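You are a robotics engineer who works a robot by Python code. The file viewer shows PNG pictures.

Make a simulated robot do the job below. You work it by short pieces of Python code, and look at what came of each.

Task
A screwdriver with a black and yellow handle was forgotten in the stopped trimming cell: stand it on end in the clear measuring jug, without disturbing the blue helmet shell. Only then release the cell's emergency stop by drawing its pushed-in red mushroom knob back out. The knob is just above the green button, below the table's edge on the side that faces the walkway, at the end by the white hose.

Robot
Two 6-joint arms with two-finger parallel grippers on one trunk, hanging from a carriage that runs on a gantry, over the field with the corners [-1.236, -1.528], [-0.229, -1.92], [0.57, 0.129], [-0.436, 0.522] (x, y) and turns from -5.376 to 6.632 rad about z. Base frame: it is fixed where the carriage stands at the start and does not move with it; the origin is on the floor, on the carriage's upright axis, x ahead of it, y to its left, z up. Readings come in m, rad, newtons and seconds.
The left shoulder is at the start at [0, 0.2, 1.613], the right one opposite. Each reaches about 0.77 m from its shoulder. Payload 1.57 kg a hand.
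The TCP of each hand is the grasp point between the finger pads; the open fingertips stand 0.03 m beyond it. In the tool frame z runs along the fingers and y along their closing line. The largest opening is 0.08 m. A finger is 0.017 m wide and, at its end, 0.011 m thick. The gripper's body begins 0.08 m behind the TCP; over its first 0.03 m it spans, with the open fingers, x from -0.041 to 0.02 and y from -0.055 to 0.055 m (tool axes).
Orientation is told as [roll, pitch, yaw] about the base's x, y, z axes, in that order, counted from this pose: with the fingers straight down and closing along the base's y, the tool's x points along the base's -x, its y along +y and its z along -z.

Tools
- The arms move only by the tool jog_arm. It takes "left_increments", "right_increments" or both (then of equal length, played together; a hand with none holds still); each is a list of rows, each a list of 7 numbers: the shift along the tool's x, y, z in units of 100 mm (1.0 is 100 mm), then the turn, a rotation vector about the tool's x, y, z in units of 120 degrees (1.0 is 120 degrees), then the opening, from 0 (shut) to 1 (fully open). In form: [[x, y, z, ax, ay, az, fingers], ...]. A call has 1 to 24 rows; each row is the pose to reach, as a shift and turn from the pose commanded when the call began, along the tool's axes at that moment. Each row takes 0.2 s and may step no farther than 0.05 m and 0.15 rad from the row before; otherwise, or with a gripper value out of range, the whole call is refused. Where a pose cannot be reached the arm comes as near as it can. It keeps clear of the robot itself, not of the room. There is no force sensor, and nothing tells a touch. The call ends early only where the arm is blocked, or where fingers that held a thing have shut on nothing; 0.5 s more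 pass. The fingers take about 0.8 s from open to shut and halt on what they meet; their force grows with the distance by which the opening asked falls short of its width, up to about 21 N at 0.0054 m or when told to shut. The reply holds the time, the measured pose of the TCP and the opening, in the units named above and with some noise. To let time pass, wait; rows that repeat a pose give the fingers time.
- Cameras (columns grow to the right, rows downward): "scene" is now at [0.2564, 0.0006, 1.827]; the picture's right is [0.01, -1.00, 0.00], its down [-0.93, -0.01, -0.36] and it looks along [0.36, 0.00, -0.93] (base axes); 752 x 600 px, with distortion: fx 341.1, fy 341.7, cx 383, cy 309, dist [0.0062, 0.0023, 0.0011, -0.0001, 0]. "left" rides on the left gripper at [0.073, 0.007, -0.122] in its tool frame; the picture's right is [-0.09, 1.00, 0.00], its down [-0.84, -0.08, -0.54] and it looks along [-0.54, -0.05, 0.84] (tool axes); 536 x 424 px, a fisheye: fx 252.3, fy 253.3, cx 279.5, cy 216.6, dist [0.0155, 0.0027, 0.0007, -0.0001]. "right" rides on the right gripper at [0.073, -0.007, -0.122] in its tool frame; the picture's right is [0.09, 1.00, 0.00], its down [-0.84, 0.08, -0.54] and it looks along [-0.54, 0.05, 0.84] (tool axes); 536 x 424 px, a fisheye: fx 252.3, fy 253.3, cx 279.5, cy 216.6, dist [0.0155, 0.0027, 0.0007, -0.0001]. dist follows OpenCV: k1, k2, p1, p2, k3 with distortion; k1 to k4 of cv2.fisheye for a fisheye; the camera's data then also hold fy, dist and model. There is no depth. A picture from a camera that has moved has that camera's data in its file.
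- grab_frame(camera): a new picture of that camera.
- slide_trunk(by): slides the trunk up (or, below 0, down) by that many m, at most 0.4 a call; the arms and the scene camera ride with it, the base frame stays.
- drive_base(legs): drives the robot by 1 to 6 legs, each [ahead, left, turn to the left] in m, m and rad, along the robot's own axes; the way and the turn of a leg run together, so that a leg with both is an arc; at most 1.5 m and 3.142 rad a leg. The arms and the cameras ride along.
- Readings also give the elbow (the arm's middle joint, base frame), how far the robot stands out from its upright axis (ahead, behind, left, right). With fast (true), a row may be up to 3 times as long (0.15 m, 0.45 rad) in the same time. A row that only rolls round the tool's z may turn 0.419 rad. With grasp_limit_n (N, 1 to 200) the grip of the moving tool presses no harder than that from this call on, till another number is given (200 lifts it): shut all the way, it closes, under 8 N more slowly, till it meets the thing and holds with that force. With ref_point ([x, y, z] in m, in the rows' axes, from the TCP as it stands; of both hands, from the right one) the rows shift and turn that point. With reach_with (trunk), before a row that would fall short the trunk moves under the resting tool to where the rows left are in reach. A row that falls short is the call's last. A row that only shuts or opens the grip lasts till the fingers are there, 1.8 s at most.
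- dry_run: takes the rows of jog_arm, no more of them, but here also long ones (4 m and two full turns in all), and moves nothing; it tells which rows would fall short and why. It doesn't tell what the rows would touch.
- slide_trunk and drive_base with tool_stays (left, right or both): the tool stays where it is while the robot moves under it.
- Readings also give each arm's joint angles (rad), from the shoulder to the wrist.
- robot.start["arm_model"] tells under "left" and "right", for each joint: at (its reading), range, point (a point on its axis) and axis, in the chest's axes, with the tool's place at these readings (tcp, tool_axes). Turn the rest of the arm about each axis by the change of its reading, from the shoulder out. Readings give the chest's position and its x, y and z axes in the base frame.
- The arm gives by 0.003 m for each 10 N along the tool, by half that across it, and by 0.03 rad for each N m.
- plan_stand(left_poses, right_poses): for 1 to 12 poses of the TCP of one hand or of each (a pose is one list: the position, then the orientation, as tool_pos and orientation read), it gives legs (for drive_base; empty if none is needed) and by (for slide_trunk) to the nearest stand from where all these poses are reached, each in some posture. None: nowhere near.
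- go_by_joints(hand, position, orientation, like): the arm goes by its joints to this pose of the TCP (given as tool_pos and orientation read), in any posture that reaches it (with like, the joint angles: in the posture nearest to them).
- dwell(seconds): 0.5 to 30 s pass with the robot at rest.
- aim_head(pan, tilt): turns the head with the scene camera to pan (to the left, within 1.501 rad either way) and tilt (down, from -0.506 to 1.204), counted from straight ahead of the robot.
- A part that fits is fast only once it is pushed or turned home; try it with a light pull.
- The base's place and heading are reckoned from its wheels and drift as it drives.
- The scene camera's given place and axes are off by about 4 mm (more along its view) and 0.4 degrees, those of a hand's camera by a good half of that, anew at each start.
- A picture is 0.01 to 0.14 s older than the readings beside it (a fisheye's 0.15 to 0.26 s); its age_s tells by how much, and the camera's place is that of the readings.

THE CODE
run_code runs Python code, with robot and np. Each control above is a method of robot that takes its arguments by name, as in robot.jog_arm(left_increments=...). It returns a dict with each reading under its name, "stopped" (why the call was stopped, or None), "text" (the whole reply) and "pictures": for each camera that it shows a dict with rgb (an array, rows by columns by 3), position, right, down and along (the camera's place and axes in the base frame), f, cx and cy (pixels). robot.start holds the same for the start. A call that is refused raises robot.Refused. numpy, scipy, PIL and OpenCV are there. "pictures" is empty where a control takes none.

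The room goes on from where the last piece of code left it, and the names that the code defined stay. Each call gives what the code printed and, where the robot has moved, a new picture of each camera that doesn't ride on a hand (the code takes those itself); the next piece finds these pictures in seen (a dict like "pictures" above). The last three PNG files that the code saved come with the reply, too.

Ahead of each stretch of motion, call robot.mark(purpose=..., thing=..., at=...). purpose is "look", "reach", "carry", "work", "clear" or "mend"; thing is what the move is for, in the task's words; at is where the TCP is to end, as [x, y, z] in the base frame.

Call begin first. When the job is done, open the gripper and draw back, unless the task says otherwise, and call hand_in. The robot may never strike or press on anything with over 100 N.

Request:
begin()

```text
The code runs in /workdir/runs/start0.
time: 0.0
left_tool_pos: [0.3688, 0.1486, 0.9997]
left_orientation: [-0.001, 0.002, -0.001]
left_gripper_width: 0.08
left_joint angles: [-0.136, 0.747, 0.0, 0.04, 0.0, -0.791, 0.136]
left_elbow: [0.2296, 0.1664, 1.4142]
right_tool_pos: [0.374, -0.1365, 0.9996]
right_orientation: [0.001, 0.0, -0.001]
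right_gripper_width: 0.0801
right_joint angles: [-0.166, 0.627, 0.0, 0.333, 0.0, -0.96, 0.166]
right_elbow: [0.2012, -0.1649, 1.3867]
trunk travel left (down, up): [-0.612, 0.024]
robot x, y, heading: [-0.0013, 0.0013, -0.002]
stands out: [0.416, 0.094, 0.271, 0.272]
chest position: [-0.0011, 0.0005, 1.6126]
chest axes: [[1.0, 0.0, 0.0], [0.0, 1.0, 0.0], [0.0, 0.0, 1.0]]
head pan, tilt: [0.01, 1.201]
at 0 s; pictures: scene
```

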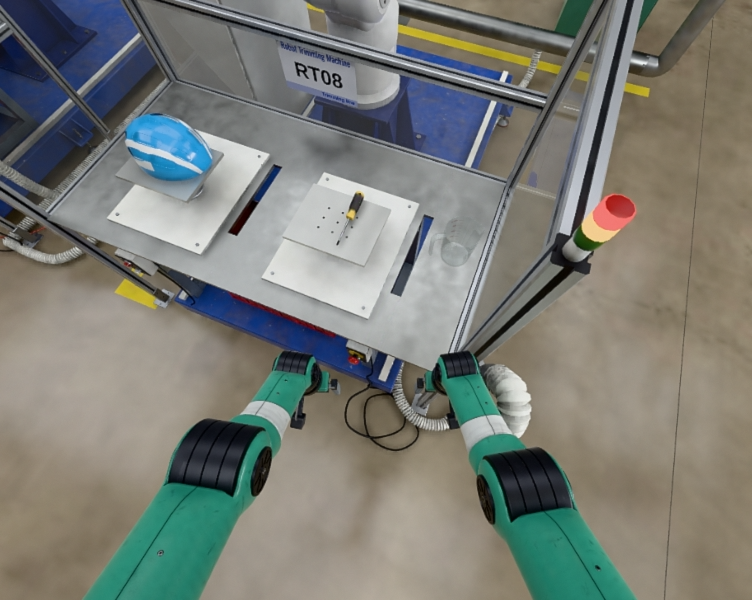

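```python
import json, cv2
from PIL import Image
s=robot.start
for k,v in s.items():
    if k not in('pictures',): print(k, v)
for k,p in s['pictures'].items():
    print(k,{a:(b if a!='rgb' else b.shape) for a,b in p.items()})
sc=s['pictures']['scene']
im=Image.fromarray(sc['rgb'])
im.crop((250,150,530,450)).resize((1120,1200),Image.BICUBIC).save('a.png')
l=robot.grab_frame(camera='left'); r=robot.grab_frame(camera='right')
print(l['text'])
print({a:(b if a!='rgb' else b.shape) for a,b in l['pictures']['left'].items()})
Image.fromarray(l['pictures']['left']['rgb']).resize((1072,848),Image.BICUBIC).save('l.png')
Image.fromarray(r['pictures']['right']['rgb']).resize((1072,848),Image.BICUBIC).save('r.png')
```

```text
stopped None
text time: 0.0
left_tool_pos: [0.3688, 0.1486, 0.9997]
left_orientation: [-0.001, 0.002, -0.001]
left_gripper_width: 0.08
left_joint angles: [-0.136, 0.747, 0.0, 0.04, 0.0, -0.791, 0.136]
left_elbow: [0.2296, 0.1664, 1.4142]
right_tool_pos: [0.374, -0.1365, 0.9996]
right_orientation: [0.001, 0.0, -0.001]
right_gripper_width: 0.0801
right_joint angles: [-0.166, 0.627, 0.0, 0.333, 0.0, -0.96, 0.166]
right_elbow: [0.2012, -0.1649, 1.3867]
trunk travel left (down, up): [-0.612, 0.024]
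robot x, y, heading: [-0.0013, 0.0013, -0.002]
stands out: [0.416, 0.094, 0.271, 0.272]
chest position: [-0.0011, 0.0005, 1.6126]
chest axes: [[1.0, 0.0, 0.0], [0.0, 1.0, 0.0], [0.0, 0.0, 1.0]]
head pan, tilt: [0.01, 1.201]
time 0.0
left_tool_pos [0.3688, 0.1486, 0.9997]
left_orientation [-0.001, 0.002, -0.001]
left_gripper_width 0.08
left_joint angles [-0.136, 0.747, 0.0, 0.04, 0.0, -0.791, 0.136]
left_elbow [0.2296, 0.1664, 1.4142]
right_tool_pos [0.374, -0.1365, 0.9996]
right_orientation [0.001, 0.0, -0.001]
right_gripper_width 0.0801
right_joint angles [-0.166, 0.627, 0.0, 0.333, 0.0, -0.96, 0.166]
right_elbow [0.2012, -0.1649, 1.3867]
trunk travel left (down, up) [-0.612, 0.024]
robot x, y, heading [-0.0013, 0.0013, -0.002]
stands out [0.416, 0.094, 0.271, 0.272]
chest position [-0.0011, 0.0005, 1.6126]
chest axes [[1.0, 0.0, 0.0], [0.0, 1.0, 0.0], [0.0, 0.0, 1.0]]
head pan, tilt [0.01, 1.201]
arm_model {'left': {'at': [-0.13648, 0.74718, 0.0, 0.03997, 0.0, -0.78976, 0.13666], 'range': [[-1.8675, 1.8675], [-1.15192, 2.16421], [0.0, 0.0], [0.03491, 2.56563], [-2.86234, 2.86234], [-0.95993, 2.00713], [-3.00197, 3.00197]], 'point': [[0.0, 0.1996, 0.0952], [0.0, 0.1996, 0.0], [0.0612, 0.1912, -0.0666], [0.2282, 0.1682, -0.1995], [0.2576, 0.1642, -0.2762], [0.3698, 0.1488, -0.3891], [0.3697, 0.1488, -0.4591]], 'axis': [[0.0, 0.0, 1.0], [-0.1361, -0.9907, 0.0], [0.0, 0.0, 0.0], [-0.1361, -0.9907, 0.0], [-0.7018, 0.0964, 0.7058], [-0.1362, -0.9907, 0.0], [0.0026, -0.0004, 1.0]], 'slides': [False, False, False, False, False, False, False], 'tcp': [0.3693, 0.1488, -0.6141], 'tool_axes': [[-1.0, 0.0, 0.0026], [0.0, 1.0, 0.0004], [-0.0026, 0.0004, -1.0]]}, 'right': {'at': [-0.16581, 0.62622, 0.0, 0.33388, 0.0, -0.95993, 0.16581], 'range': [[-1.8675, 1.8675], [-1.15192, 2.16421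], [0.0, 0.0], [0.03491, 2.56563], [-2.86234, 2.86234], [-0.95993, 2.00713], [-3.00197, 3.00197]], 'point': [[0.0, -0.1996, 0.0952], [0.0, -0.1996, 0.0], [0.0525, -0.1908, -0.0736], [0.2018, -0.1658, -0.2258], [0.2437, -0.1588, -0.2963], [0.3729, -0.1372, -0.388], [0.3729, -0.1372, -0.458]], 'axis': [[0.0, 0.0, -1.0], [0.1651, -0.9863, 0.0], [0.0, 0.0, 0.0], [0.1651, -0.9863, 0.0], [0.808, 0.1352, -0.5735], [0.1651, -0.9863, 0.0], [0.0001, 0.0, -1.0]], 'slides': [False, False, False, False, False, False, False], 'tcp': [0.3729, -0.1372, -0.613], 'tool_axes': [[-1.0, 0.0, -0.0001], [0.0, 1.0, 0.0], [0.0001, 0.0, -1.0]]}}
scene {'position': array([2.564e-01, 6.000e-04, 1.827e+00]), 'right': array([ 0.0105, -0.9999,  0.    ]), 'down': array([-0.932 , -0.0098, -0.3624]), 'along': array([ 0.3623,  0.0038, -0.932 ]), 'f': 341.1, 'cx': 383.0, 'cy': 309.0, 'fy': 341.7, 'dist': array([ 0.0062,  0.0023,  0.0011, -0.0001,  0.    ]), 'model': 'radial', 'age_s': 0.012, 'rgb': (600, 752, 3)}
right {'position': array([ 0.3003, -0.1443,  1.121 ]), 'right': array([-0.0915,  0.9958, -0.    ]), 'down': array([0.8365, 0.0769, 0.5424]), 'along': array([ 0.5402,  0.0496, -0.8401]), 'f': 252.3, 'cx': 279.5, 'cy': 216.6, 'fy': 253.3, 'dist': array([ 0.0155,  0.0027,  0.0007, -0.0001]), 'model': 'fisheye', 'age_s': 0.228, 'rgb': (424, 536, 3)}
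left {'position': array([0.2986, 0.1557, 1.1189]), 'right': array([0.0927, 0.9957, 0.0011]), 'down': array([ 0.8379, -0.0786,  0.5402]), 'along': array([ 0.5379, -0.0492, -0.8416]), 'f': 252.3, 'cx': 279.5, 'cy': 216.6, 'fy': 253.3, 'dist': array([ 0.0155,  0.0027,  0.0007, -0.0001]), 'model': 'fisheye', 'age_s': 0.176, 'rgb': (424, 536, 3)}
taken
{'position': array([0.2986, 0.1557, 1.1189]), 'right': array([0.0927, 0.9957, 0.0011]), 'down': array([ 0.8379, -0.0786,  0.5402]), 'along': array([ 0.5379, -0.0492, -0.8416]), 'f': 252.3, 'cx': 279.5, 'cy': 216.6, 'fy': 253.3, 'dist': array([ 0.0155,  0.0027,  0.0007, -0.0001]), 'model': 'fisheye', 'age_s': 0.176, 'rgb': (424, 536, 3)}
at 0 s; pictures: a.png, l.png, r.png
```

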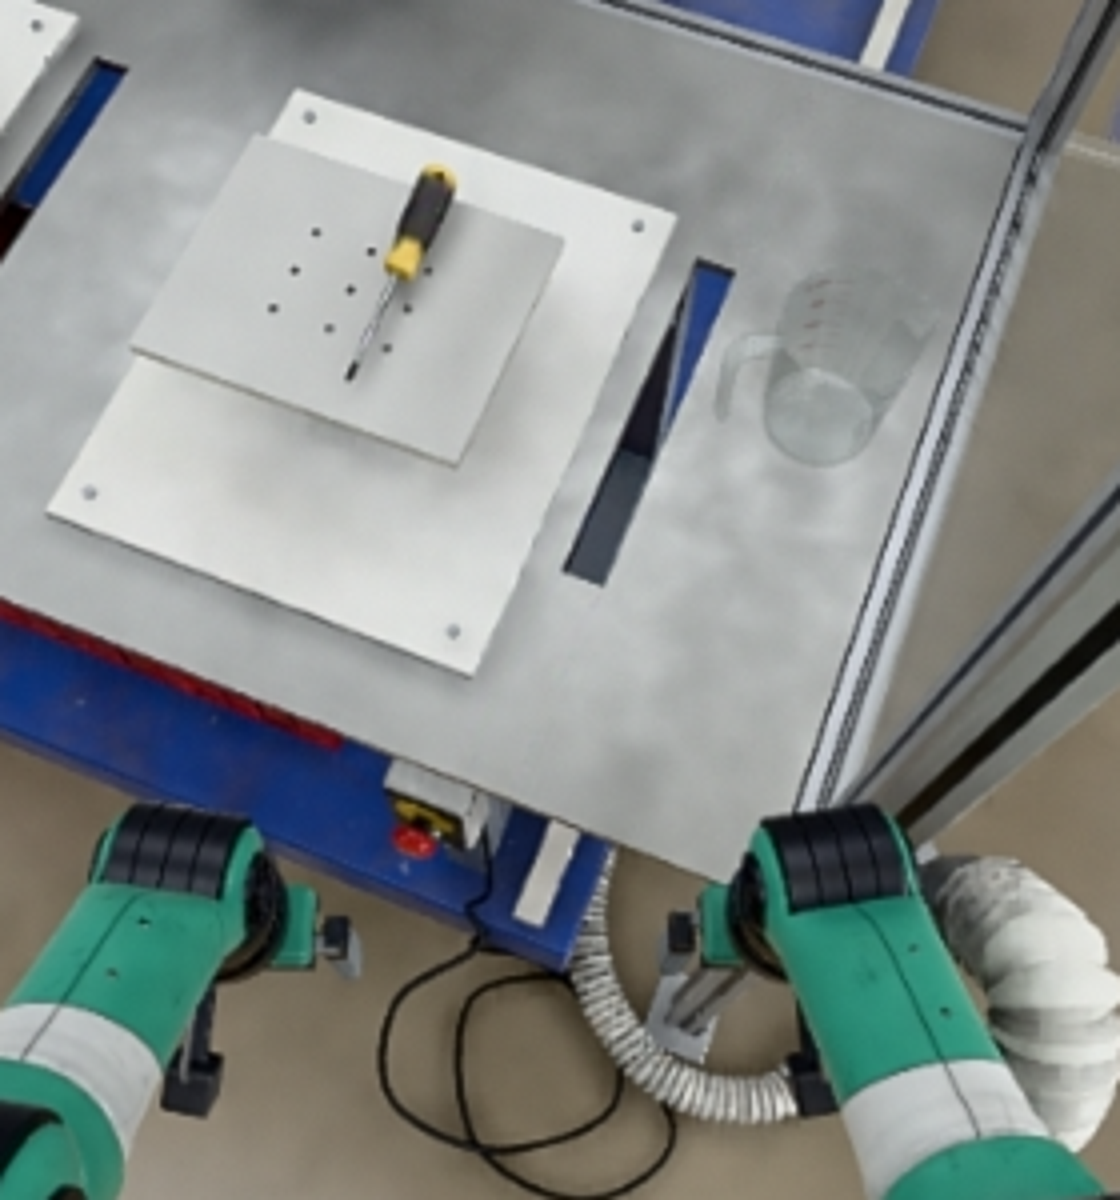

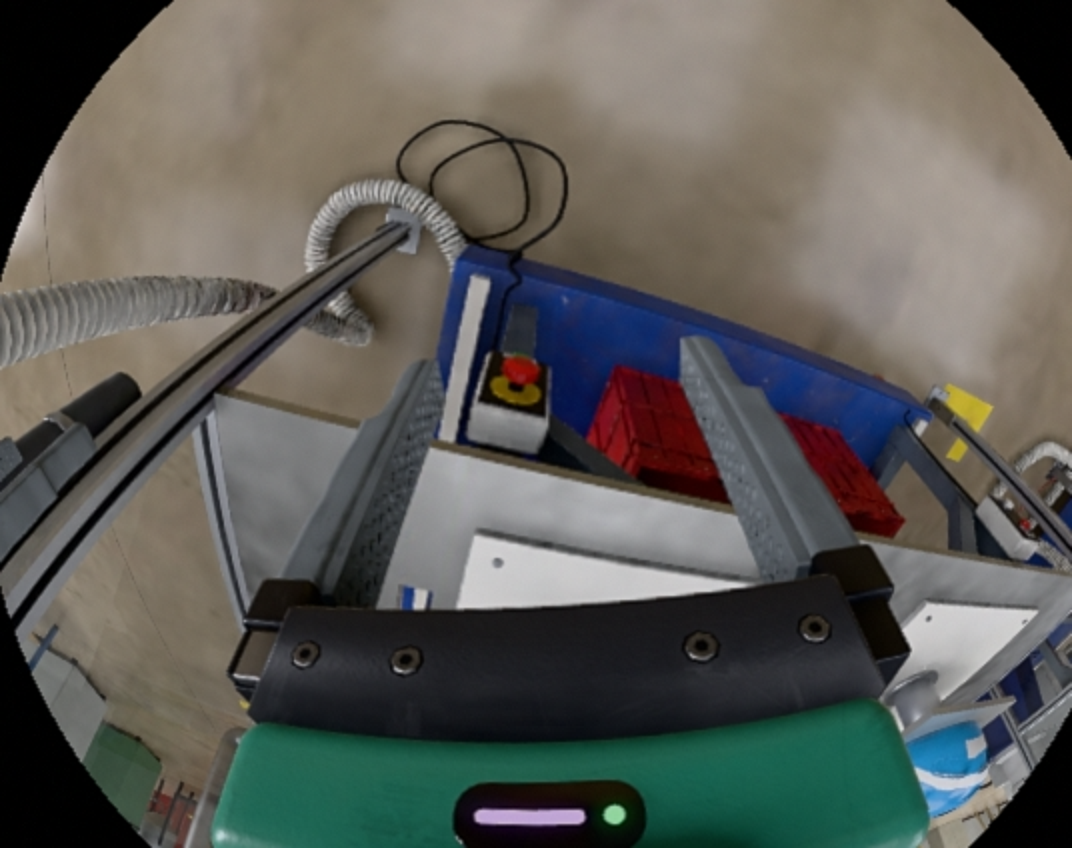

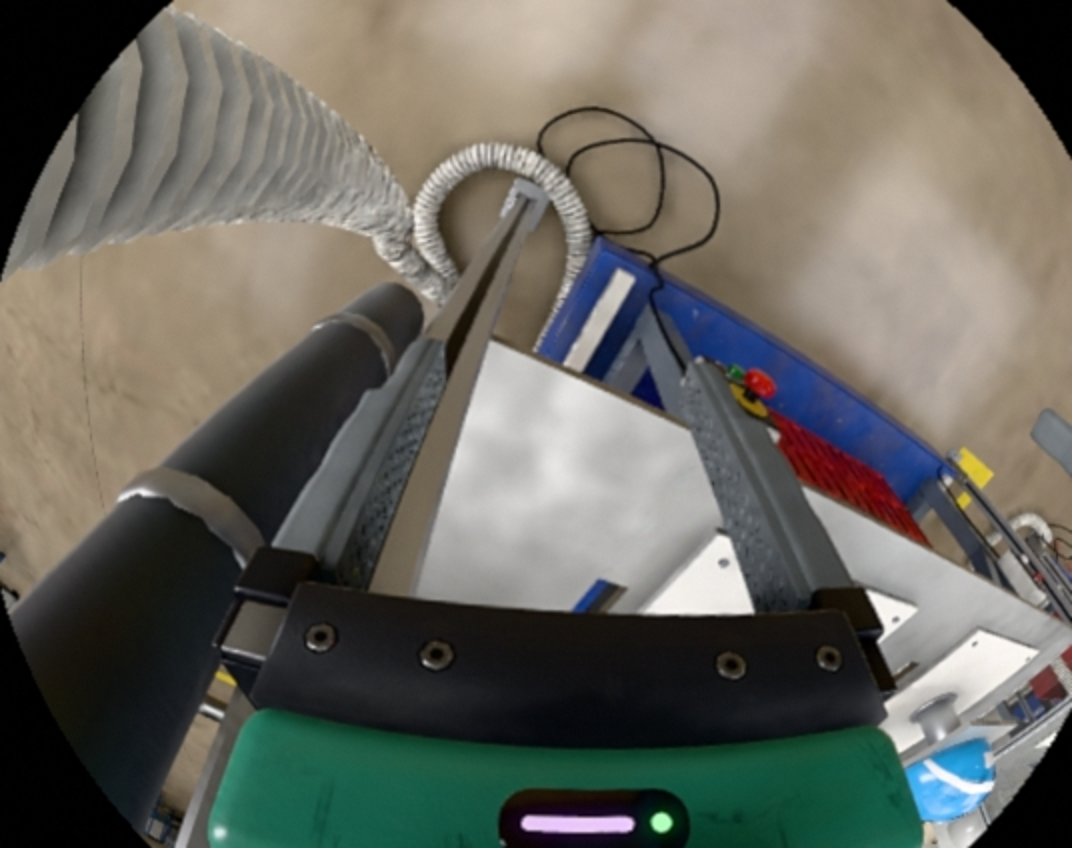

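```python
from scipy.spatial.transform import Rotation as Rot
def Kof(p): return np.array([[p['f'],0,p['cx']],[0,p.get('fy',p['f']),p['cy']],[0,0,1.]])
def Rc(p):
    M=np.array([p['right'],p['down'],p['along']],float).T
    u,_,vt=np.linalg.svd(M); return u@vt
def ray(p,uv):
    pt=np.array(uv,float).reshape(1,1,2)
    if p['model']=='fisheye': n=cv2.fisheye.undistortPoints(pt,Kof(p),np.array(p['dist'],float))
    else: n=cv2.undistortPoints(pt,Kof(p),np.array(p['dist'],float))
    d=Rc(p)@np.array([n[0,0,0],n[0,0,1],1]); return np.array(p['position'],float), d/np.linalg.norm(d)
def proj(p,P):
    P=np.atleast_2d(np.array(P,float)); c=(P-p['position'])@Rc(p)
    if p['model']=='fisheye':
        r=np.hypot(c[:,0],c[:,1]); th=np.arctan2(r,c[:,2]); k=p['dist']
        td=th*(1+k[0]*th**2+k[1]*th**4+k[2]*th**6+k[3]*th**8)
        return np.stack([p['f']*td*c[:,0]/r+p['cx'],p['fy']*td*c[:,1]/r+p['cy']],1)
    return cv2.projectPoints(c,np.zeros(3),np.zeros(3),Kof(p),np.array(p['dist'],float))[0][:,0]
def tri(*obs):
    A=np.zeros((3,3));b=np.zeros(3);rs=[]
    for p,uv in obs:
        o,d=ray(p,uv);M=np.eye(3)-np.outer(d,d);A+=M;b+=M@o;rs.append((o,M))
    X=np.linalg.solve(A,b); return X.round(4),[round(float(np.linalg.norm(M@(X-o))),4) for o,M in rs]
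def onz(p,uv,z):
    o,d=ray(p,uv); return (o+d*(z-o[2])/d[2]).round(4)
def crop(p,box,sc,name,grid=10):
    im=Image.fromarray(p['rgb'] if isinstance(p,dict) else p).crop(box); im=im.resize((im.width*sc,im.height*sc),Image.BICUBIC)
    a=np.array(im)
    if grid:
        for x in range((box[0]//grid+1)*grid,box[2],grid):
            X=int((x-box[0]+.5)*sc); cv2.line(a,(X,0),(X,8),(255,0,255),1); cv2.putText(a,str(x),(X-12,20),0,.4,(255,0,255),1)
        for y in range((box[1]//grid+1)*grid,box[3],grid):
            Y=int((y-box[1]+.5)*sc); cv2.line(a,(0,Y),(8,Y),(255,0,255),1); cv2.putText(a,str(y),(10,Y+4),0,.4,(255,0,255),1)
    Image.fromarray(a).save(name)
S0=sc;L0=l['pictures']['left'];R0=r['pictures']['right']
A=lambda x,y:(250+x/4-.5,150+y/4-.5)
H=lambda x,y:(x/2-.5,y/2-.5)
print('screw FR',tri((S0,A(454,631)),(L0,H(497,563)),(R0,H(724,563))))
print('plate corner FR',tri((S0,A(472,673)),(L0,H(475,535)),(R0,H(720,532))))
print('knob',tri((S0,A(413,841)),(L0,H(520,369)),(R0,H(761,383))))
print('table corner',tri((L0,H(216,396)),(R0,H(491,340))))
print('screw FL',tri((S0,A(90,493)),(R0,H(897,620))))
print('plate2 screw',tri((S0,(196,244)),(L0,H(928,618)),(R0,H(975,645))))
print('plate2 screw b',tri((S0,(117,214)),(L0,H(1025,621)),(R0,H(1027,656))))
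print('post foot',tri((S0,A(680,1020)),(L0,H(401,228)),(R0,H(527,197))))
```

```text
screw FR (array([0.669 , 0.0642, 0.773 ]), [0.0076, 0.0064, 0.0014])
plate corner FR (array([0.6325, 0.0487, 0.7676]), [0.0081, 0.0067, 0.0028])
knob (array([0.5195, 0.1011, 0.6471]), [0.0091, 0.0072, 0.0023])
table corner (array([ 0.4535, -0.184 ,  0.7596]), [0.0018, 0.0018])
screw FL (array([0.7987, 0.391 , 0.7693]), [0.0004, 0.0004])
plate2 screw (array([0.9127, 0.6743, 0.7663]), [0.005, 0.0091, 0.0048])
plate2 screw b (array([1.0403, 1.0017, 0.7608]), [0.0019, 0.0051, 0.0046])
post foot (array([ 0.4272, -0.1919,  0.0581]), [0.0129, 0.003, 0.0121])
at 0 s; pictures: none, as the robot has not moved
```

```python
ang=np.arctan2(2.049,0.799)-np.pi/2
U=np.array([np.cos(ang),np.sin(ang),0]);V=np.array([-np.sin(ang),np.cos(ang),0]);Z=np.array([0,0,1.])
C=np.array([U,V,Z]).T
cell=lambda P:(np.array(P)@C).round(4)
base=lambda q:C@np.array(q,float)
print(ang)
for z in(0.85,0.88,0.91):
    print(z,'gray',[cell(onz(S0,A(*q),z))[:2].tolist() for q in[(132,348),(456,461),(565,238),(255,133)]])
    print('  tip',cell(onz(S0,A(349,379),z)),'butt',cell(onz(S0,A(440,168),z+.015)))
print('white',[cell(onz(S0,A(*q),0.77))[:2].tolist() for q in[(46,512),(472,673),(677,216),(297,89)]])
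print('jug base',[cell(onz(S0,A(*q),0.76))[:2].tolist() for q in[(820,415),(765,410),(875,420),(820,465)]])
print('table right edge',[cell(onz(S0,A(*q),0.76))[:2].tolist() for q in[(795,805),(1025,140)]])
print('table front edge',[cell(onz(S0,A(*q),0.76))[:2].tolist() for q in[(0,597),(725,880)]])
for z in(1.2,1.3,1.4,1.5,1.6):
    print(z,'post top',cell(onz(S0,(570,256),z)),'lamp top',cell(onz(S0,(620,206),z)),'beam far',cell(onz(S0,(622,5),z)),'backrail',cell(onz(S0,(545,101),z)),cell(onz(S0,(190,5),z)))
crop(S0,(420,190,520,290),10,'a.png')
crop(S0,(320,175,400,255),12,'b.png')
crop(S0,(420,0,752,460),3,'c.png',20)
```

```text
-0.37180947572355416
0.85 gray [[0.7069, 0.6447], [0.7099, 0.3512], [0.9459, 0.3491], [0.948, 0.6486]]
  tip [0.7474 0.4636 0.85  ] butt [0.963  0.4734 0.865 ]
0.88 gray [[0.6926, 0.6277], [0.6954, 0.3433], [0.9242, 0.3413], [0.9262, 0.6316]]
  tip [0.7318 0.4523 0.88  ] butt [0.9405 0.4616 0.895 ]
0.91 gray [[0.6781, 0.6108], [0.681, 0.3354], [0.9024, 0.3334], [0.9045, 0.6145]]
  tip [0.7162 0.4409 0.91  ] butt [0.9179 0.4498 0.925 ]
white [[0.5711, 0.6805], [0.5723, 0.2828], [1.0666, 0.281], [1.0703, 0.6796]]
jug base [[0.9178, 0.0906], [0.9043, 0.1379], [0.9312, 0.0435], [0.8694, 0.0753]]
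table right edge [[0.5687, 0.0012], [1.2861, -0.002]]
table front edge [[0.4893, 0.6826], [0.4908, 0.0336]]
1.2 post top [ 0.7216 -0.1344  1.2   ] lamp top [ 0.8899 -0.2131  1.2   ] beam far [ 1.6302 -0.1132  1.2   ] backrail [1.1531 0.0118 1.2   ] [1.1522 1.0813 1.2   ]
1.3 post top [ 0.6446 -0.098   1.3   ] lamp top [ 0.786  -0.1641  1.3   ] beam far [ 1.4083 -0.0803  1.3   ] backrail [1.0073 0.0249 1.3   ] [1.0065 0.9237 1.3   ]
1.4 post top [ 0.5676 -0.0616  1.4   ] lamp top [ 0.6822 -0.1152  1.4   ] beam far [ 1.1863 -0.0472  1.4   ] backrail [0.8614 0.0379 1.4   ] [0.8609 0.7662 1.4   ]
1.5 post top [ 0.4905 -0.0252  1.5   ] lamp top [ 0.5783 -0.0662  1.5   ] beam far [ 0.9644 -0.0142  1.5   ] backrail [0.7155 0.051  1.5   ] [0.7151 0.6087 1.5   ]
1.6 post top [0.4135 0.0111 1.6   ] lamp top [ 0.4744 -0.0173  1.6   ] beam far [0.7425 0.0188 1.6   ] backrail [0.5698 0.0641 1.6   ] [0.5694 0.4512 1.6   ]
at 0 s; pictures: a.png, b.png, c.png
```

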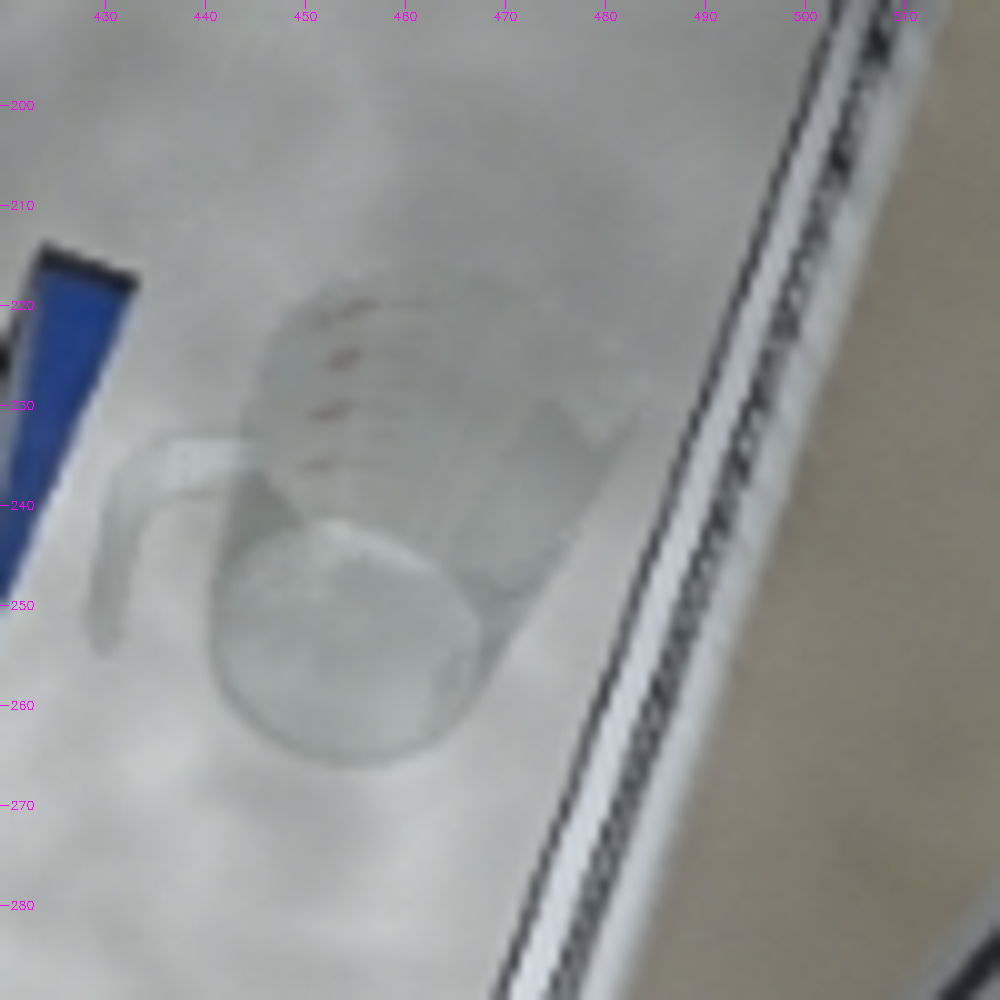

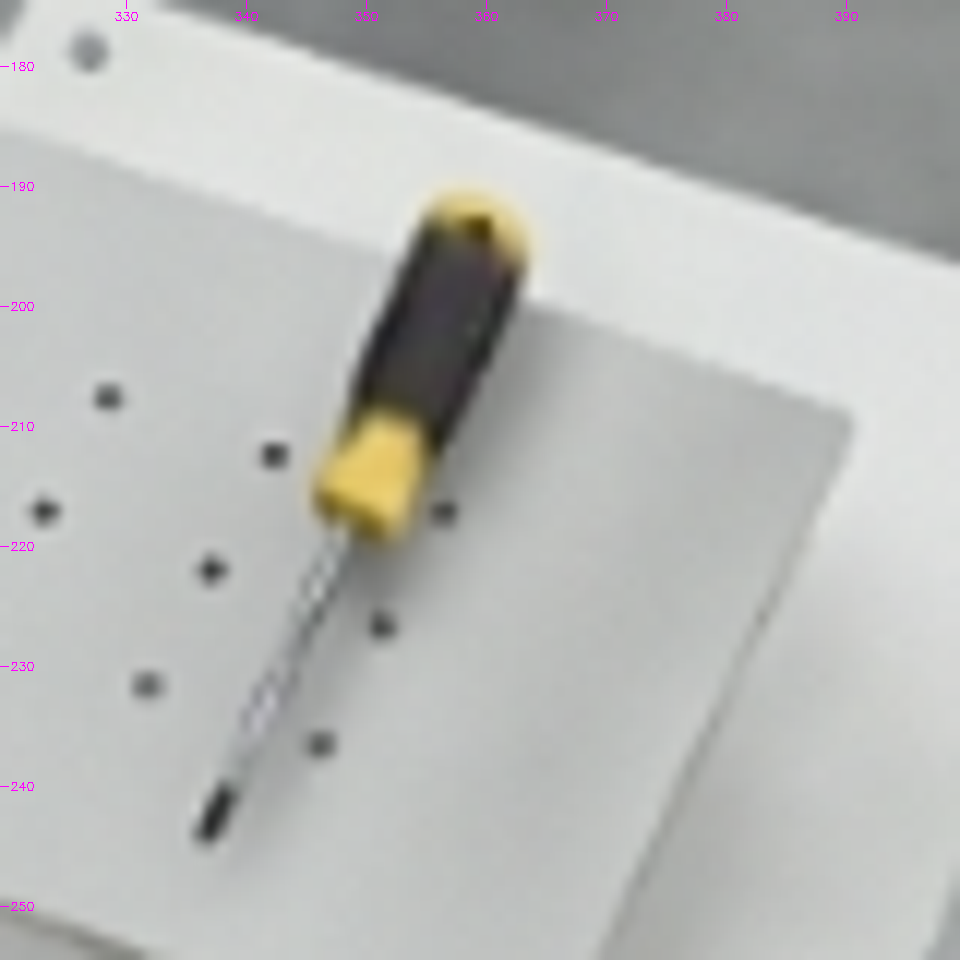

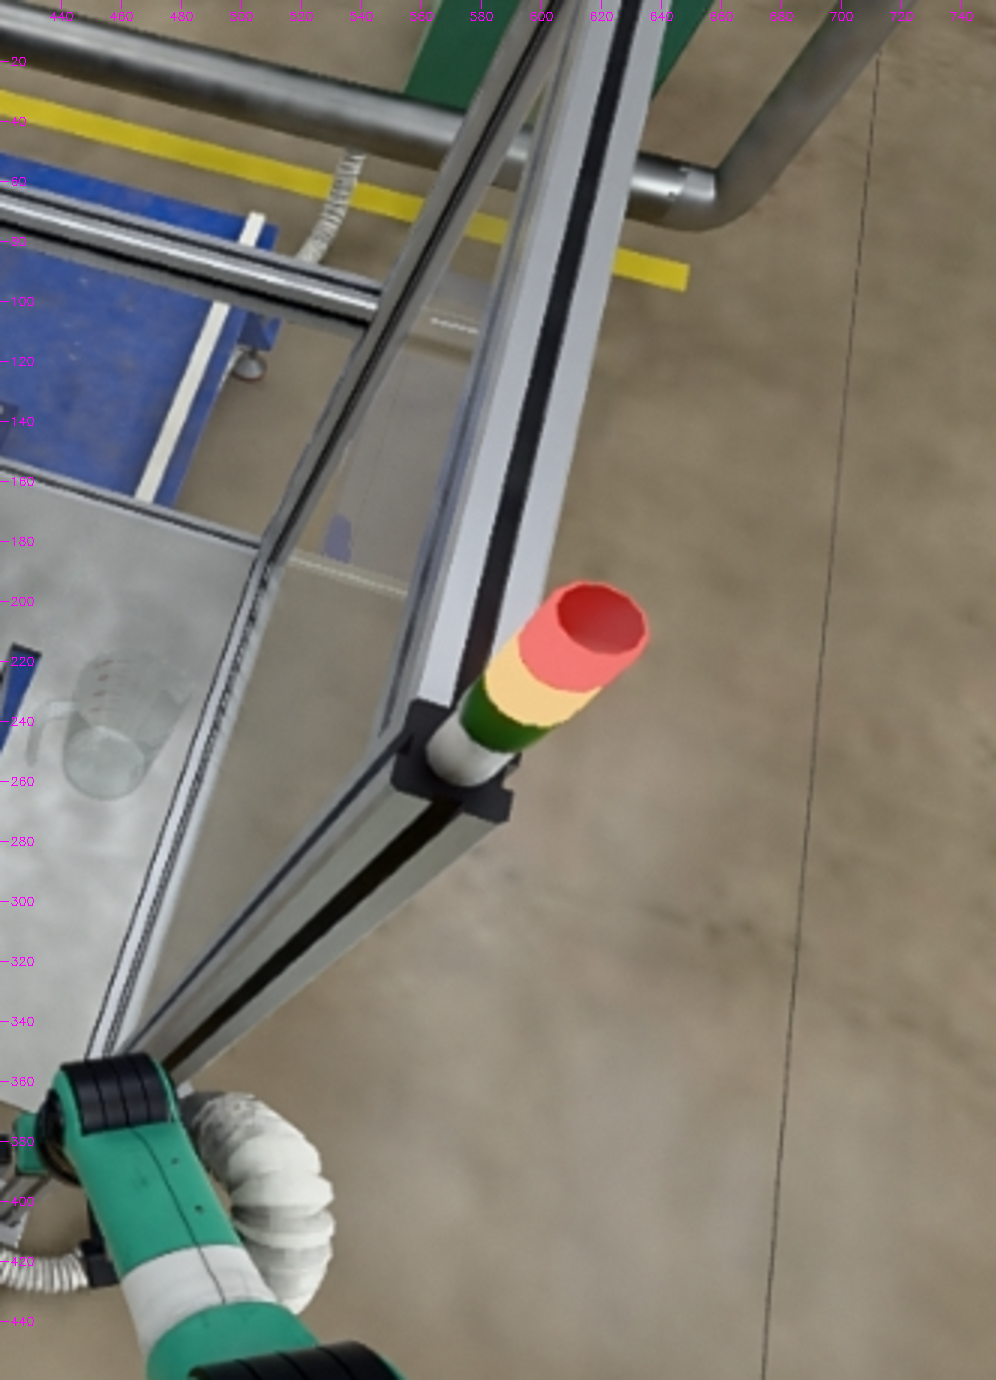

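```python
from scipy.optimize import least_squares
AM=s['arm_model']
def fk(hand,q):
    m=AM[hand];R=np.eye(3);t=np.zeros(3);pts=[]
    for i in range(7):
        p=np.array(m['point'][i]);a=np.array(m['axis'][i]);pts.append(R@p+t)
        if np.linalg.norm(a)>0:
            Ri=Rot.from_rotvec(a/np.linalg.norm(a)*(q[i]-m['at'][i])).as_matrix()
            t=t+R@(p-Ri@p);R=R@Ri
    return R@np.array(m['tcp'])+t,R@np.array(m['tool_axes']).T,np.array(pts)
IDX=[0,1,3,4,5,6]
def ik(hand,P,Rm,chest,hd,q0):
    Rh=Rot.from_euler('z',hd).as_matrix();p=Rh.T@(P-chest);Rr=Rh.T@Rm
    rg=np.array(AM[hand]['range'])[IDX]
    def f(x):
        q=np.zeros(7);q[IDX]=x;a,b,_=fk(hand,q)
        return np.r_[a-p,.3*Rot.from_matrix(b@Rr.T).as_rotvec()]
    r_=least_squares(f,np.clip(np.array(q0)[IDX],rg[:,0]+1e-4,rg[:,1]-1e-4),bounds=(rg[:,0],rg[:,1]))
    q=np.zeros(7);q[IDX]=r_.x
    return q,np.linalg.norm(r_.fun),fk(hand,q)[2]@Rh.T+chest
RD=np.diag([-1.,1,-1])
def ori2R(o): return Rot.from_euler('xyz',o).as_matrix()@RD
def R2ori(R): return Rot.from_matrix(R@RD).as_euler('xyz')
def Rcell(yaw,pitch,roll=0): # pitch 0: down, 90: forward ; roll about tool z
    return Rot.from_euler('z',ang+np.radians(yaw)).as_matrix()@Rot.from_euler('y',-np.radians(pitch)).as_matrix()@RD@Rot.from_euler('z',np.radians(roll)).as_matrix()
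for z in(0.85,0.87,0.89,0.91): print(z,cell(onz(S0,(461.5,233.5),z)),cell(onz(S0,(444,233.5),z)))
for dl,ub in((45,.45),(55,.40),(60,.36),(70,.38),(70,.34)):
    hd=ang+np.radians(dl);vb=.32
    print('delta',dl,ub,'left hand',cell(base([ub,vb,0])+Rot.from_euler('z',hd).apply([.369,.149,0])))
    for nm,p,R_,zs in(('grasp',[.895,.46,.91],Rcell(2,0),(1.45,1.5,1.55)),('pre',[.885,.46,.98],Rcell(2,5),(1.45,1.5,1.55)),('above',[.91,.095,1.08],Rcell(-20,90),(1.45,1.5,1.55)),('in',[.875,.105,.93],Rcell(-20,100),(1.33,1.38))):
        for zc in zs:
            q,e,pts=ik('right',base(p),R_,base([ub,vb,zc]),hd,[.8,.3,0,.8,0,-.5 if nm in('grasp','pre') else .8,0])
            print('  ',nm,zc,q.round(2),round(e,4))
```

```text
0.85 [0.9419 0.0921 0.85  ] [0.9199 0.1466 0.85  ]
0.87 [0.9275 0.0921 0.87  ] [0.906  0.1455 0.87  ]
0.89 [0.9131 0.0921 0.89  ] [0.8921 0.1445 0.89  ]
0.91 [0.8987 0.0921 0.91  ] [0.8781 0.1433 0.91  ]
delta 45 0.45 left hand [0.6056 0.6863 0.    ]
   grasp 1.45 [ 0.04  0.91  0.    0.03  0.   -0.96  0.71] 0.0166
   grasp 1.5 [ 0.04  0.74  0.    0.23  0.   -0.96  0.71] 0.0085
   grasp 1.55 [ 0.04  0.66  0.    0.25  0.   -0.85  0.71] 0.0392
   pre 1.45 [-0.01  0.97  0.    0.03 -0.07 -0.96  0.8 ] 0.0747
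   pre 1.5 [-0.01  0.92  0.    0.03 -0.08 -0.96  0.81] 0.0412
   pre 1.55 [-0.01  0.84  0.    0.03 -0.08 -0.84  0.82] 0.0142
   above 1.45 [ 0.85 -0.49  0.    1.83  0.9   0.37 -0.87] 0.0
   above 1.5 [ 0.85 -0.42  0.    1.55  0.61  0.51 -0.54] 0.0
   above 1.55 [ 0.85 -0.3   0.    1.21  0.45  0.71 -0.35] 0.0
   in 1.33 [ 0.76 -0.46  0.    1.47  0.52  0.82 -0.44] 0.0
   in 1.38 [ 0.76 -0.32  0.    1.1   0.43  1.03 -0.3 ] 0.0
delta 55 0.4 left hand [0.4896 0.7077 0.    ]
   grasp 1.45 [ 0.31  0.91  0.    0.03  0.   -0.96  0.62] 0.0139
   grasp 1.5 [ 0.31  0.75  0.    0.23  0.   -0.96  0.62] 0.0111
   grasp 1.55 [ 0.31  0.66  0.    0.25  0.   -0.85  0.62] 0.0417
   pre 1.45 [ 0.26  0.97  0.    0.03 -0.07 -0.96  0.7 ] 0.0725
   pre 1.5 [ 0.26  0.93  0.    0.03 -0.07 -0.96  0.71] 0.0397
   pre 1.55 [ 0.26  0.84  0.    0.03 -0.07 -0.83  0.71] 0.0128
   above 1.45 [ 1.2  -0.39  0.    1.77  0.51  0.22 -0.5 ] 0.0
   above 1.5 [ 1.2  -0.32  0.    1.49  0.27  0.41 -0.24] 0.0
   above 1.55 [ 1.2  -0.21  0.    1.14  0.18  0.64 -0.14] 0.0
   in 1.33 [ 1.19 -0.38  0.    1.43  0.17  0.7  -0.15] 0.0
   in 1.38 [ 1.19 -0.24  0.    1.05  0.14  0.95 -0.1 ] 0.0
delta 60 0.36 left hand [0.4155 0.7141 0.    ]
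   grasp 1.45 [ 0.46  0.93  0.    0.03  0.   -0.96  0.55] 0.0029
   grasp 1.5 [ 0.46  0.76  0.    0.24  0.   -0.96  0.55] 0.0219
   grasp 1.55 [ 0.46  0.68  0.    0.25  0.   -0.85  0.55] 0.052
   pre 1.45 [ 0.43  0.99  0.    0.03 -0.06 -0.96  0.62] 0.0616
   pre 1.5 [ 0.42  0.94  0.    0.03 -0.06 -0.96  0.63] 0.0291
   pre 1.55 [ 0.42  0.86  0.    0.03 -0.07 -0.82  0.63] 0.0026
   above 1.45 [ 1.33 -0.29  0.    1.7   0.4   0.17 -0.39] 0.0
   above 1.5 [ 1.33 -0.22  0.    1.42  0.18  0.38 -0.17] 0.0
   above 1.55 [ 1.33 -0.1   0.    1.05  0.11  0.63 -0.09] 0.0
   in 1.33 [ 1.33 -0.28  0.    1.37  0.1   0.66 -0.09] 0.0
   in 1.38 [ 1.33 -0.14  0.    0.96  0.08  0.92 -0.06] 0.0
delta 70 0.38 left hand [0.3662 0.7177 0.    ]
   grasp 1.45 [ 0.66  0.88  0.    0.03  0.   -0.96  0.53] 0.0341
   grasp 1.5 [ 0.66  0.8   0.    0.03  0.   -0.85  0.53] 0.0055
   grasp 1.55 [ 0.66  0.63  0.    0.25  0.   -0.85  0.53] 0.0232
   pre 1.45 [ 0.61  0.94  0.    0.03 -0.06 -0.96  0.61] 0.0936
   pre 1.5 [ 0.61  0.9   0.    0.03 -0.06 -0.96  0.62] 0.0613
   pre 1.55 [ 0.61  0.81  0.    0.03 -0.07 -0.83  0.62] 0.0334
   above 1.45 [ 1.77 -0.35  0.    1.74 -0.85  0.26  0.84] 0.0
   above 1.5 [ 1.77 -0.28  0.    1.46 -0.49  0.43  0.45] 0.0
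   above 1.55 [ 1.77 -0.16  0.    1.1  -0.33  0.66  0.26] 0.0
   in 1.33 [ 1.84 -0.34  0.    1.41 -0.41  0.72  0.36] 0.0
   in 1.38 [ 1.84 -0.2   0.    1.01 -0.33  0.96  0.24] 0.0
delta 70 0.34 left hand [0.3262 0.7177 0.    ]
   grasp 1.45 [ 0.71  0.91  0.    0.03  0.   -0.96  0.48] 0.0109
   grasp 1.5 [ 0.71  0.75  0.    0.23  0.   -0.96  0.48] 0.014
   grasp 1.55 [ 0.71  0.67  0.    0.25  0.   -0.85  0.48] 0.0444
   pre 1.45 [ 0.67  0.98  0.    0.03 -0.05 -0.96  0.54] 0.0702
   pre 1.5 [ 0.67  0.93  0.    0.03 -0.06 -0.96  0.55] 0.0383
   pre 1.55 [ 0.67  0.84  0.    0.03 -0.06 -0.82  0.56] 0.0114
   above 1.45 [ 1.66 -0.24  0.    1.66 -0.54  0.17  0.53] 0.0
   above 1.5 [ 1.66 -0.17  0.    1.37 -0.24  0.38  0.22] 0.0
   above 1.55 [ 1.66 -0.05  0.    0.99 -0.15  0.64  0.12] 0.0
   in 1.33 [ 1.69 -0.23  0.    1.33 -0.2   0.66  0.18] 0.0
   in 1.38 [ 1.69 -0.09  0.    0.91 -0.15  0.93  0.11] 0.0
at 0 s; pictures: none, as the robot has not moved
```

```python
robot.mark(purpose="look",thing="trimming cell",at=list(s['right_tool_pos']))
st=robot.aim_head(pan=-0.15,tilt=0.55)
print(st['text'])
```

```text
time: 1.4
left_tool_pos: [0.3687, 0.1486, 0.9997]
left_orientation: [-0.001, 0.002, -0.001]
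left_gripper_width: 0.08
left_joint angles: [-0.136, 0.747, 0.0, 0.04, 0.0, -0.791, 0.136]
left_elbow: [0.2296, 0.1664, 1.4142]
right_tool_pos: [0.374, -0.1365, 0.9996]
right_orientation: [0.001, 0.0, -0.001]
right_gripper_width: 0.0801
right_joint angles: [-0.166, 0.627, 0.0, 0.333, 0.0, -0.96, 0.166]
right_elbow: [0.2012, -0.1649, 1.3867]
trunk travel left (down, up): [-0.612, 0.024]
robot x, y, heading: [-0.0013, 0.0013, -0.002]
stands out: [0.416, 0.094, 0.271, 0.272]
chest position: [-0.0011, 0.0005, 1.6126]
chest axes: [[1.0, 0.0, 0.0], [0.0, 1.0, 0.0], [0.0, 0.0, 1.0]]
head pan, tilt: [-0.152, 0.552]
at 1 s; pictures: scene
```

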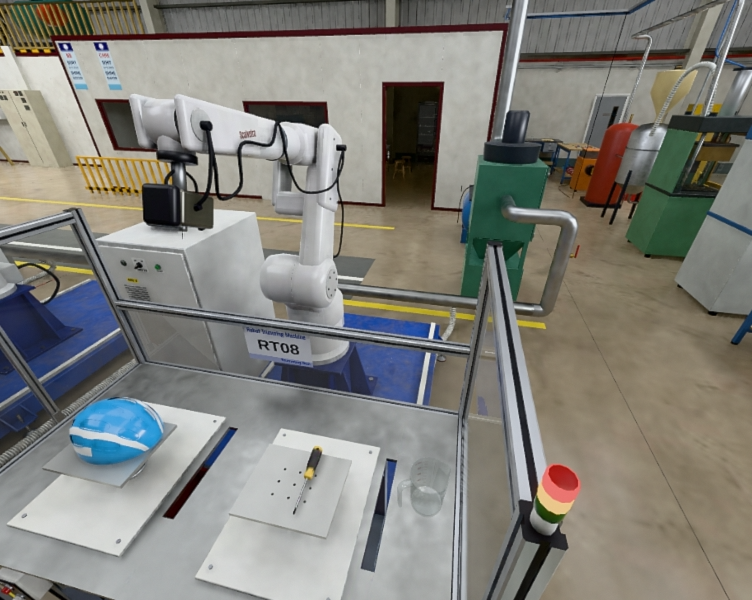

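```python
S1=seen['scene'];print(S1['position'],cell(S1['position']))
o,d=ray(S1,(182,235))
for t in(.7,.9,1.1,1.3): print('spindle ray',cell(o+t*d))
print('robot base',cell(onz(S1,(320,345),0.65)),cell(onz(S0,(360,85),0.65)))
def arc_leg(st0,goal):
    x,y,h=st0;dx=np.array([goal[0]-x,goal[1]-y]);th=goal[2]-h
    c,s_=np.cos(-h-th/2),np.sin(-h-th/2);k=1 if abs(th)<1e-6 else (th/2)/np.sin(th/2)
    v=k*np.array([[c,-s_],[s_,c]])@dx
    return [float(v[0]),float(v[1]),float(th)]
def arc_path(st0,leg,n=20):
    x,y,h=st0;out=[]
    for i in range(n):
        hm=h+leg[2]/n/2;x+=(leg[0]*np.cos(hm)-leg[1]*np.sin(hm))/n;y+=(leg[0]*np.sin(hm)+leg[1]*np.cos(hm))/n;h+=leg[2]/n;out.append((x,y,h))
    return out
G=lambda u,v,dl:(*base([u,v,0])[:2],ang+np.radians(dl))
s0=st['robot x, y, heading'];g1=G(0.03,0.14,40);g2=G(.43,.315,60)
legs=[arc_leg(s0,g1),arc_leg(g1,g2)];print(legs)
for p in arc_path(s0,legs[0],8)+arc_path(g1,legs[1],10):
    T=lambda q:cell(np.array([p[0],p[1],0])+Rot.from_euler('z',p[2]).apply([*q,0]))[:2].round(3)
    print(T([0,0]),'Rhand',T([.374,-.1365]),'d post',np.linalg.norm(T([.374,-.1365])-[.49,-.025]).round(3),'Relbow',T([.2,-.165]),'Rsh',T([0,-.2]),'Lhand',T([.369,.149]))
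crop(S1,(180,410,480,600),4,'a.png',20)
crop(R0,(420,280,536,424),8,'b.png')
crop(L0,(420,280,536,424),8,'c.png')
```

```text
[ 0.2898 -0.0136  1.8764] [0.2749 0.0926 1.8764]
spindle ray [0.7571 0.5582 1.6746]
spindle ray [0.8949 0.6912 1.6169]
spindle ray [1.0326 0.8243 1.5592]
spindle ray [1.1704 0.9573 1.5016]
robot base [1.7456 0.8005 0.65  ] [1.7252 0.8143 0.65  ]
[[0.09859280742828455, 0.10421699183394958, 0.32832222507417763], [0.3931658696239005, -0.19491802986816587, 0.34906585039886584]]
[0.005 0.018] Rhand [0.402 0.042] d post 0.111 Relbow [ 0.254 -0.054] Rsh [ 0.085 -0.166] Lhand [0.284 0.302]
[0.01  0.034] Rhand [0.407 0.075] d post 0.13 Relbow [ 0.262 -0.027] Rsh [ 0.098 -0.146] Lhand [0.277 0.33 ]
[0.016 0.052] Rhand [0.41  0.108] d post 0.155 Relbow [0.27  0.001] Rsh [ 0.11  -0.124] Lhand [0.27  0.358]
[0.02  0.069] Rhand [0.411 0.142] d post 0.185 Relbow [0.276 0.029] Rsh [ 0.122 -0.103] Lhand [0.262 0.385]
[0.024 0.087] Rhand [0.412 0.176] d post 0.216 Relbow [0.281 0.057] Rsh [ 0.132 -0.081] Lhand [0.252 0.412]
[0.026 0.104] Rhand [0.41  0.209] d post 0.247 Relbow [0.285 0.085] Rsh [ 0.142 -0.059] Lhand [0.242 0.439]
[0.029 0.122] Rhand [0.408 0.242] d post 0.279 Relbow [0.288 0.114] Rsh [ 0.151 -0.036] Lhand [0.23  0.466]
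[0.03 0.14] Rhand [0.404 0.276] d post 0.313 Relbow [0.289 0.142] Rsh [ 0.159 -0.013] Lhand [0.217 0.491]
[0.072 0.151] Rhand [0.442 0.3  ] d post 0.329 Relbow [0.332 0.162] Rsh [0.206 0.002] Lhand [0.247 0.509]
[0.114 0.164] Rhand [0.478 0.325] d post 0.35 Relbow [0.373 0.184] Rsh [0.253 0.02 ] Lhand [0.276 0.527]
[0.156 0.178] Rhand [0.514 0.352] d post 0.378 Relbow [0.414 0.207] Rsh [0.3   0.039] Lhand [0.305 0.547]
[0.197 0.193] Rhand [0.549 0.38 ] d post 0.409 Relbow [0.454 0.231] Rsh [0.346 0.059] Lhand [0.333 0.567]
[0.238 0.21 ] Rhand [0.583 0.409] d post 0.444 Relbow [0.493 0.257] Rsh [0.391 0.081] Lhand [0.361 0.588]
[0.278 0.228] Rhand [0.615 0.439] d post 0.481 Relbow [0.531 0.284] Rsh [0.435 0.105] Lhand [0.387 0.611]
[0.317 0.248] Rhand [0.647 0.47 ] d post 0.519 Relbow [0.568 0.313] Rsh [0.479 0.13 ] Lhand [0.413 0.634]
[0.355 0.269] Rhand [0.678 0.503] d post 0.56 Relbow [0.604 0.342] Rsh [0.521 0.157] Lhand [0.438 0.658]
[0.393 0.291] Rhand [0.707 0.536] d post 0.602 Relbow [0.639 0.374] Rsh [0.563 0.185] Lhand [0.462 0.683]
[0.43  0.315] Rhand [0.735 0.571] d post 0.644 Relbow [0.673 0.406] Rsh [0.603 0.215] Lhand [0.486 0.709]
at 1 s; pictures: a.png, b.png, c.png
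```

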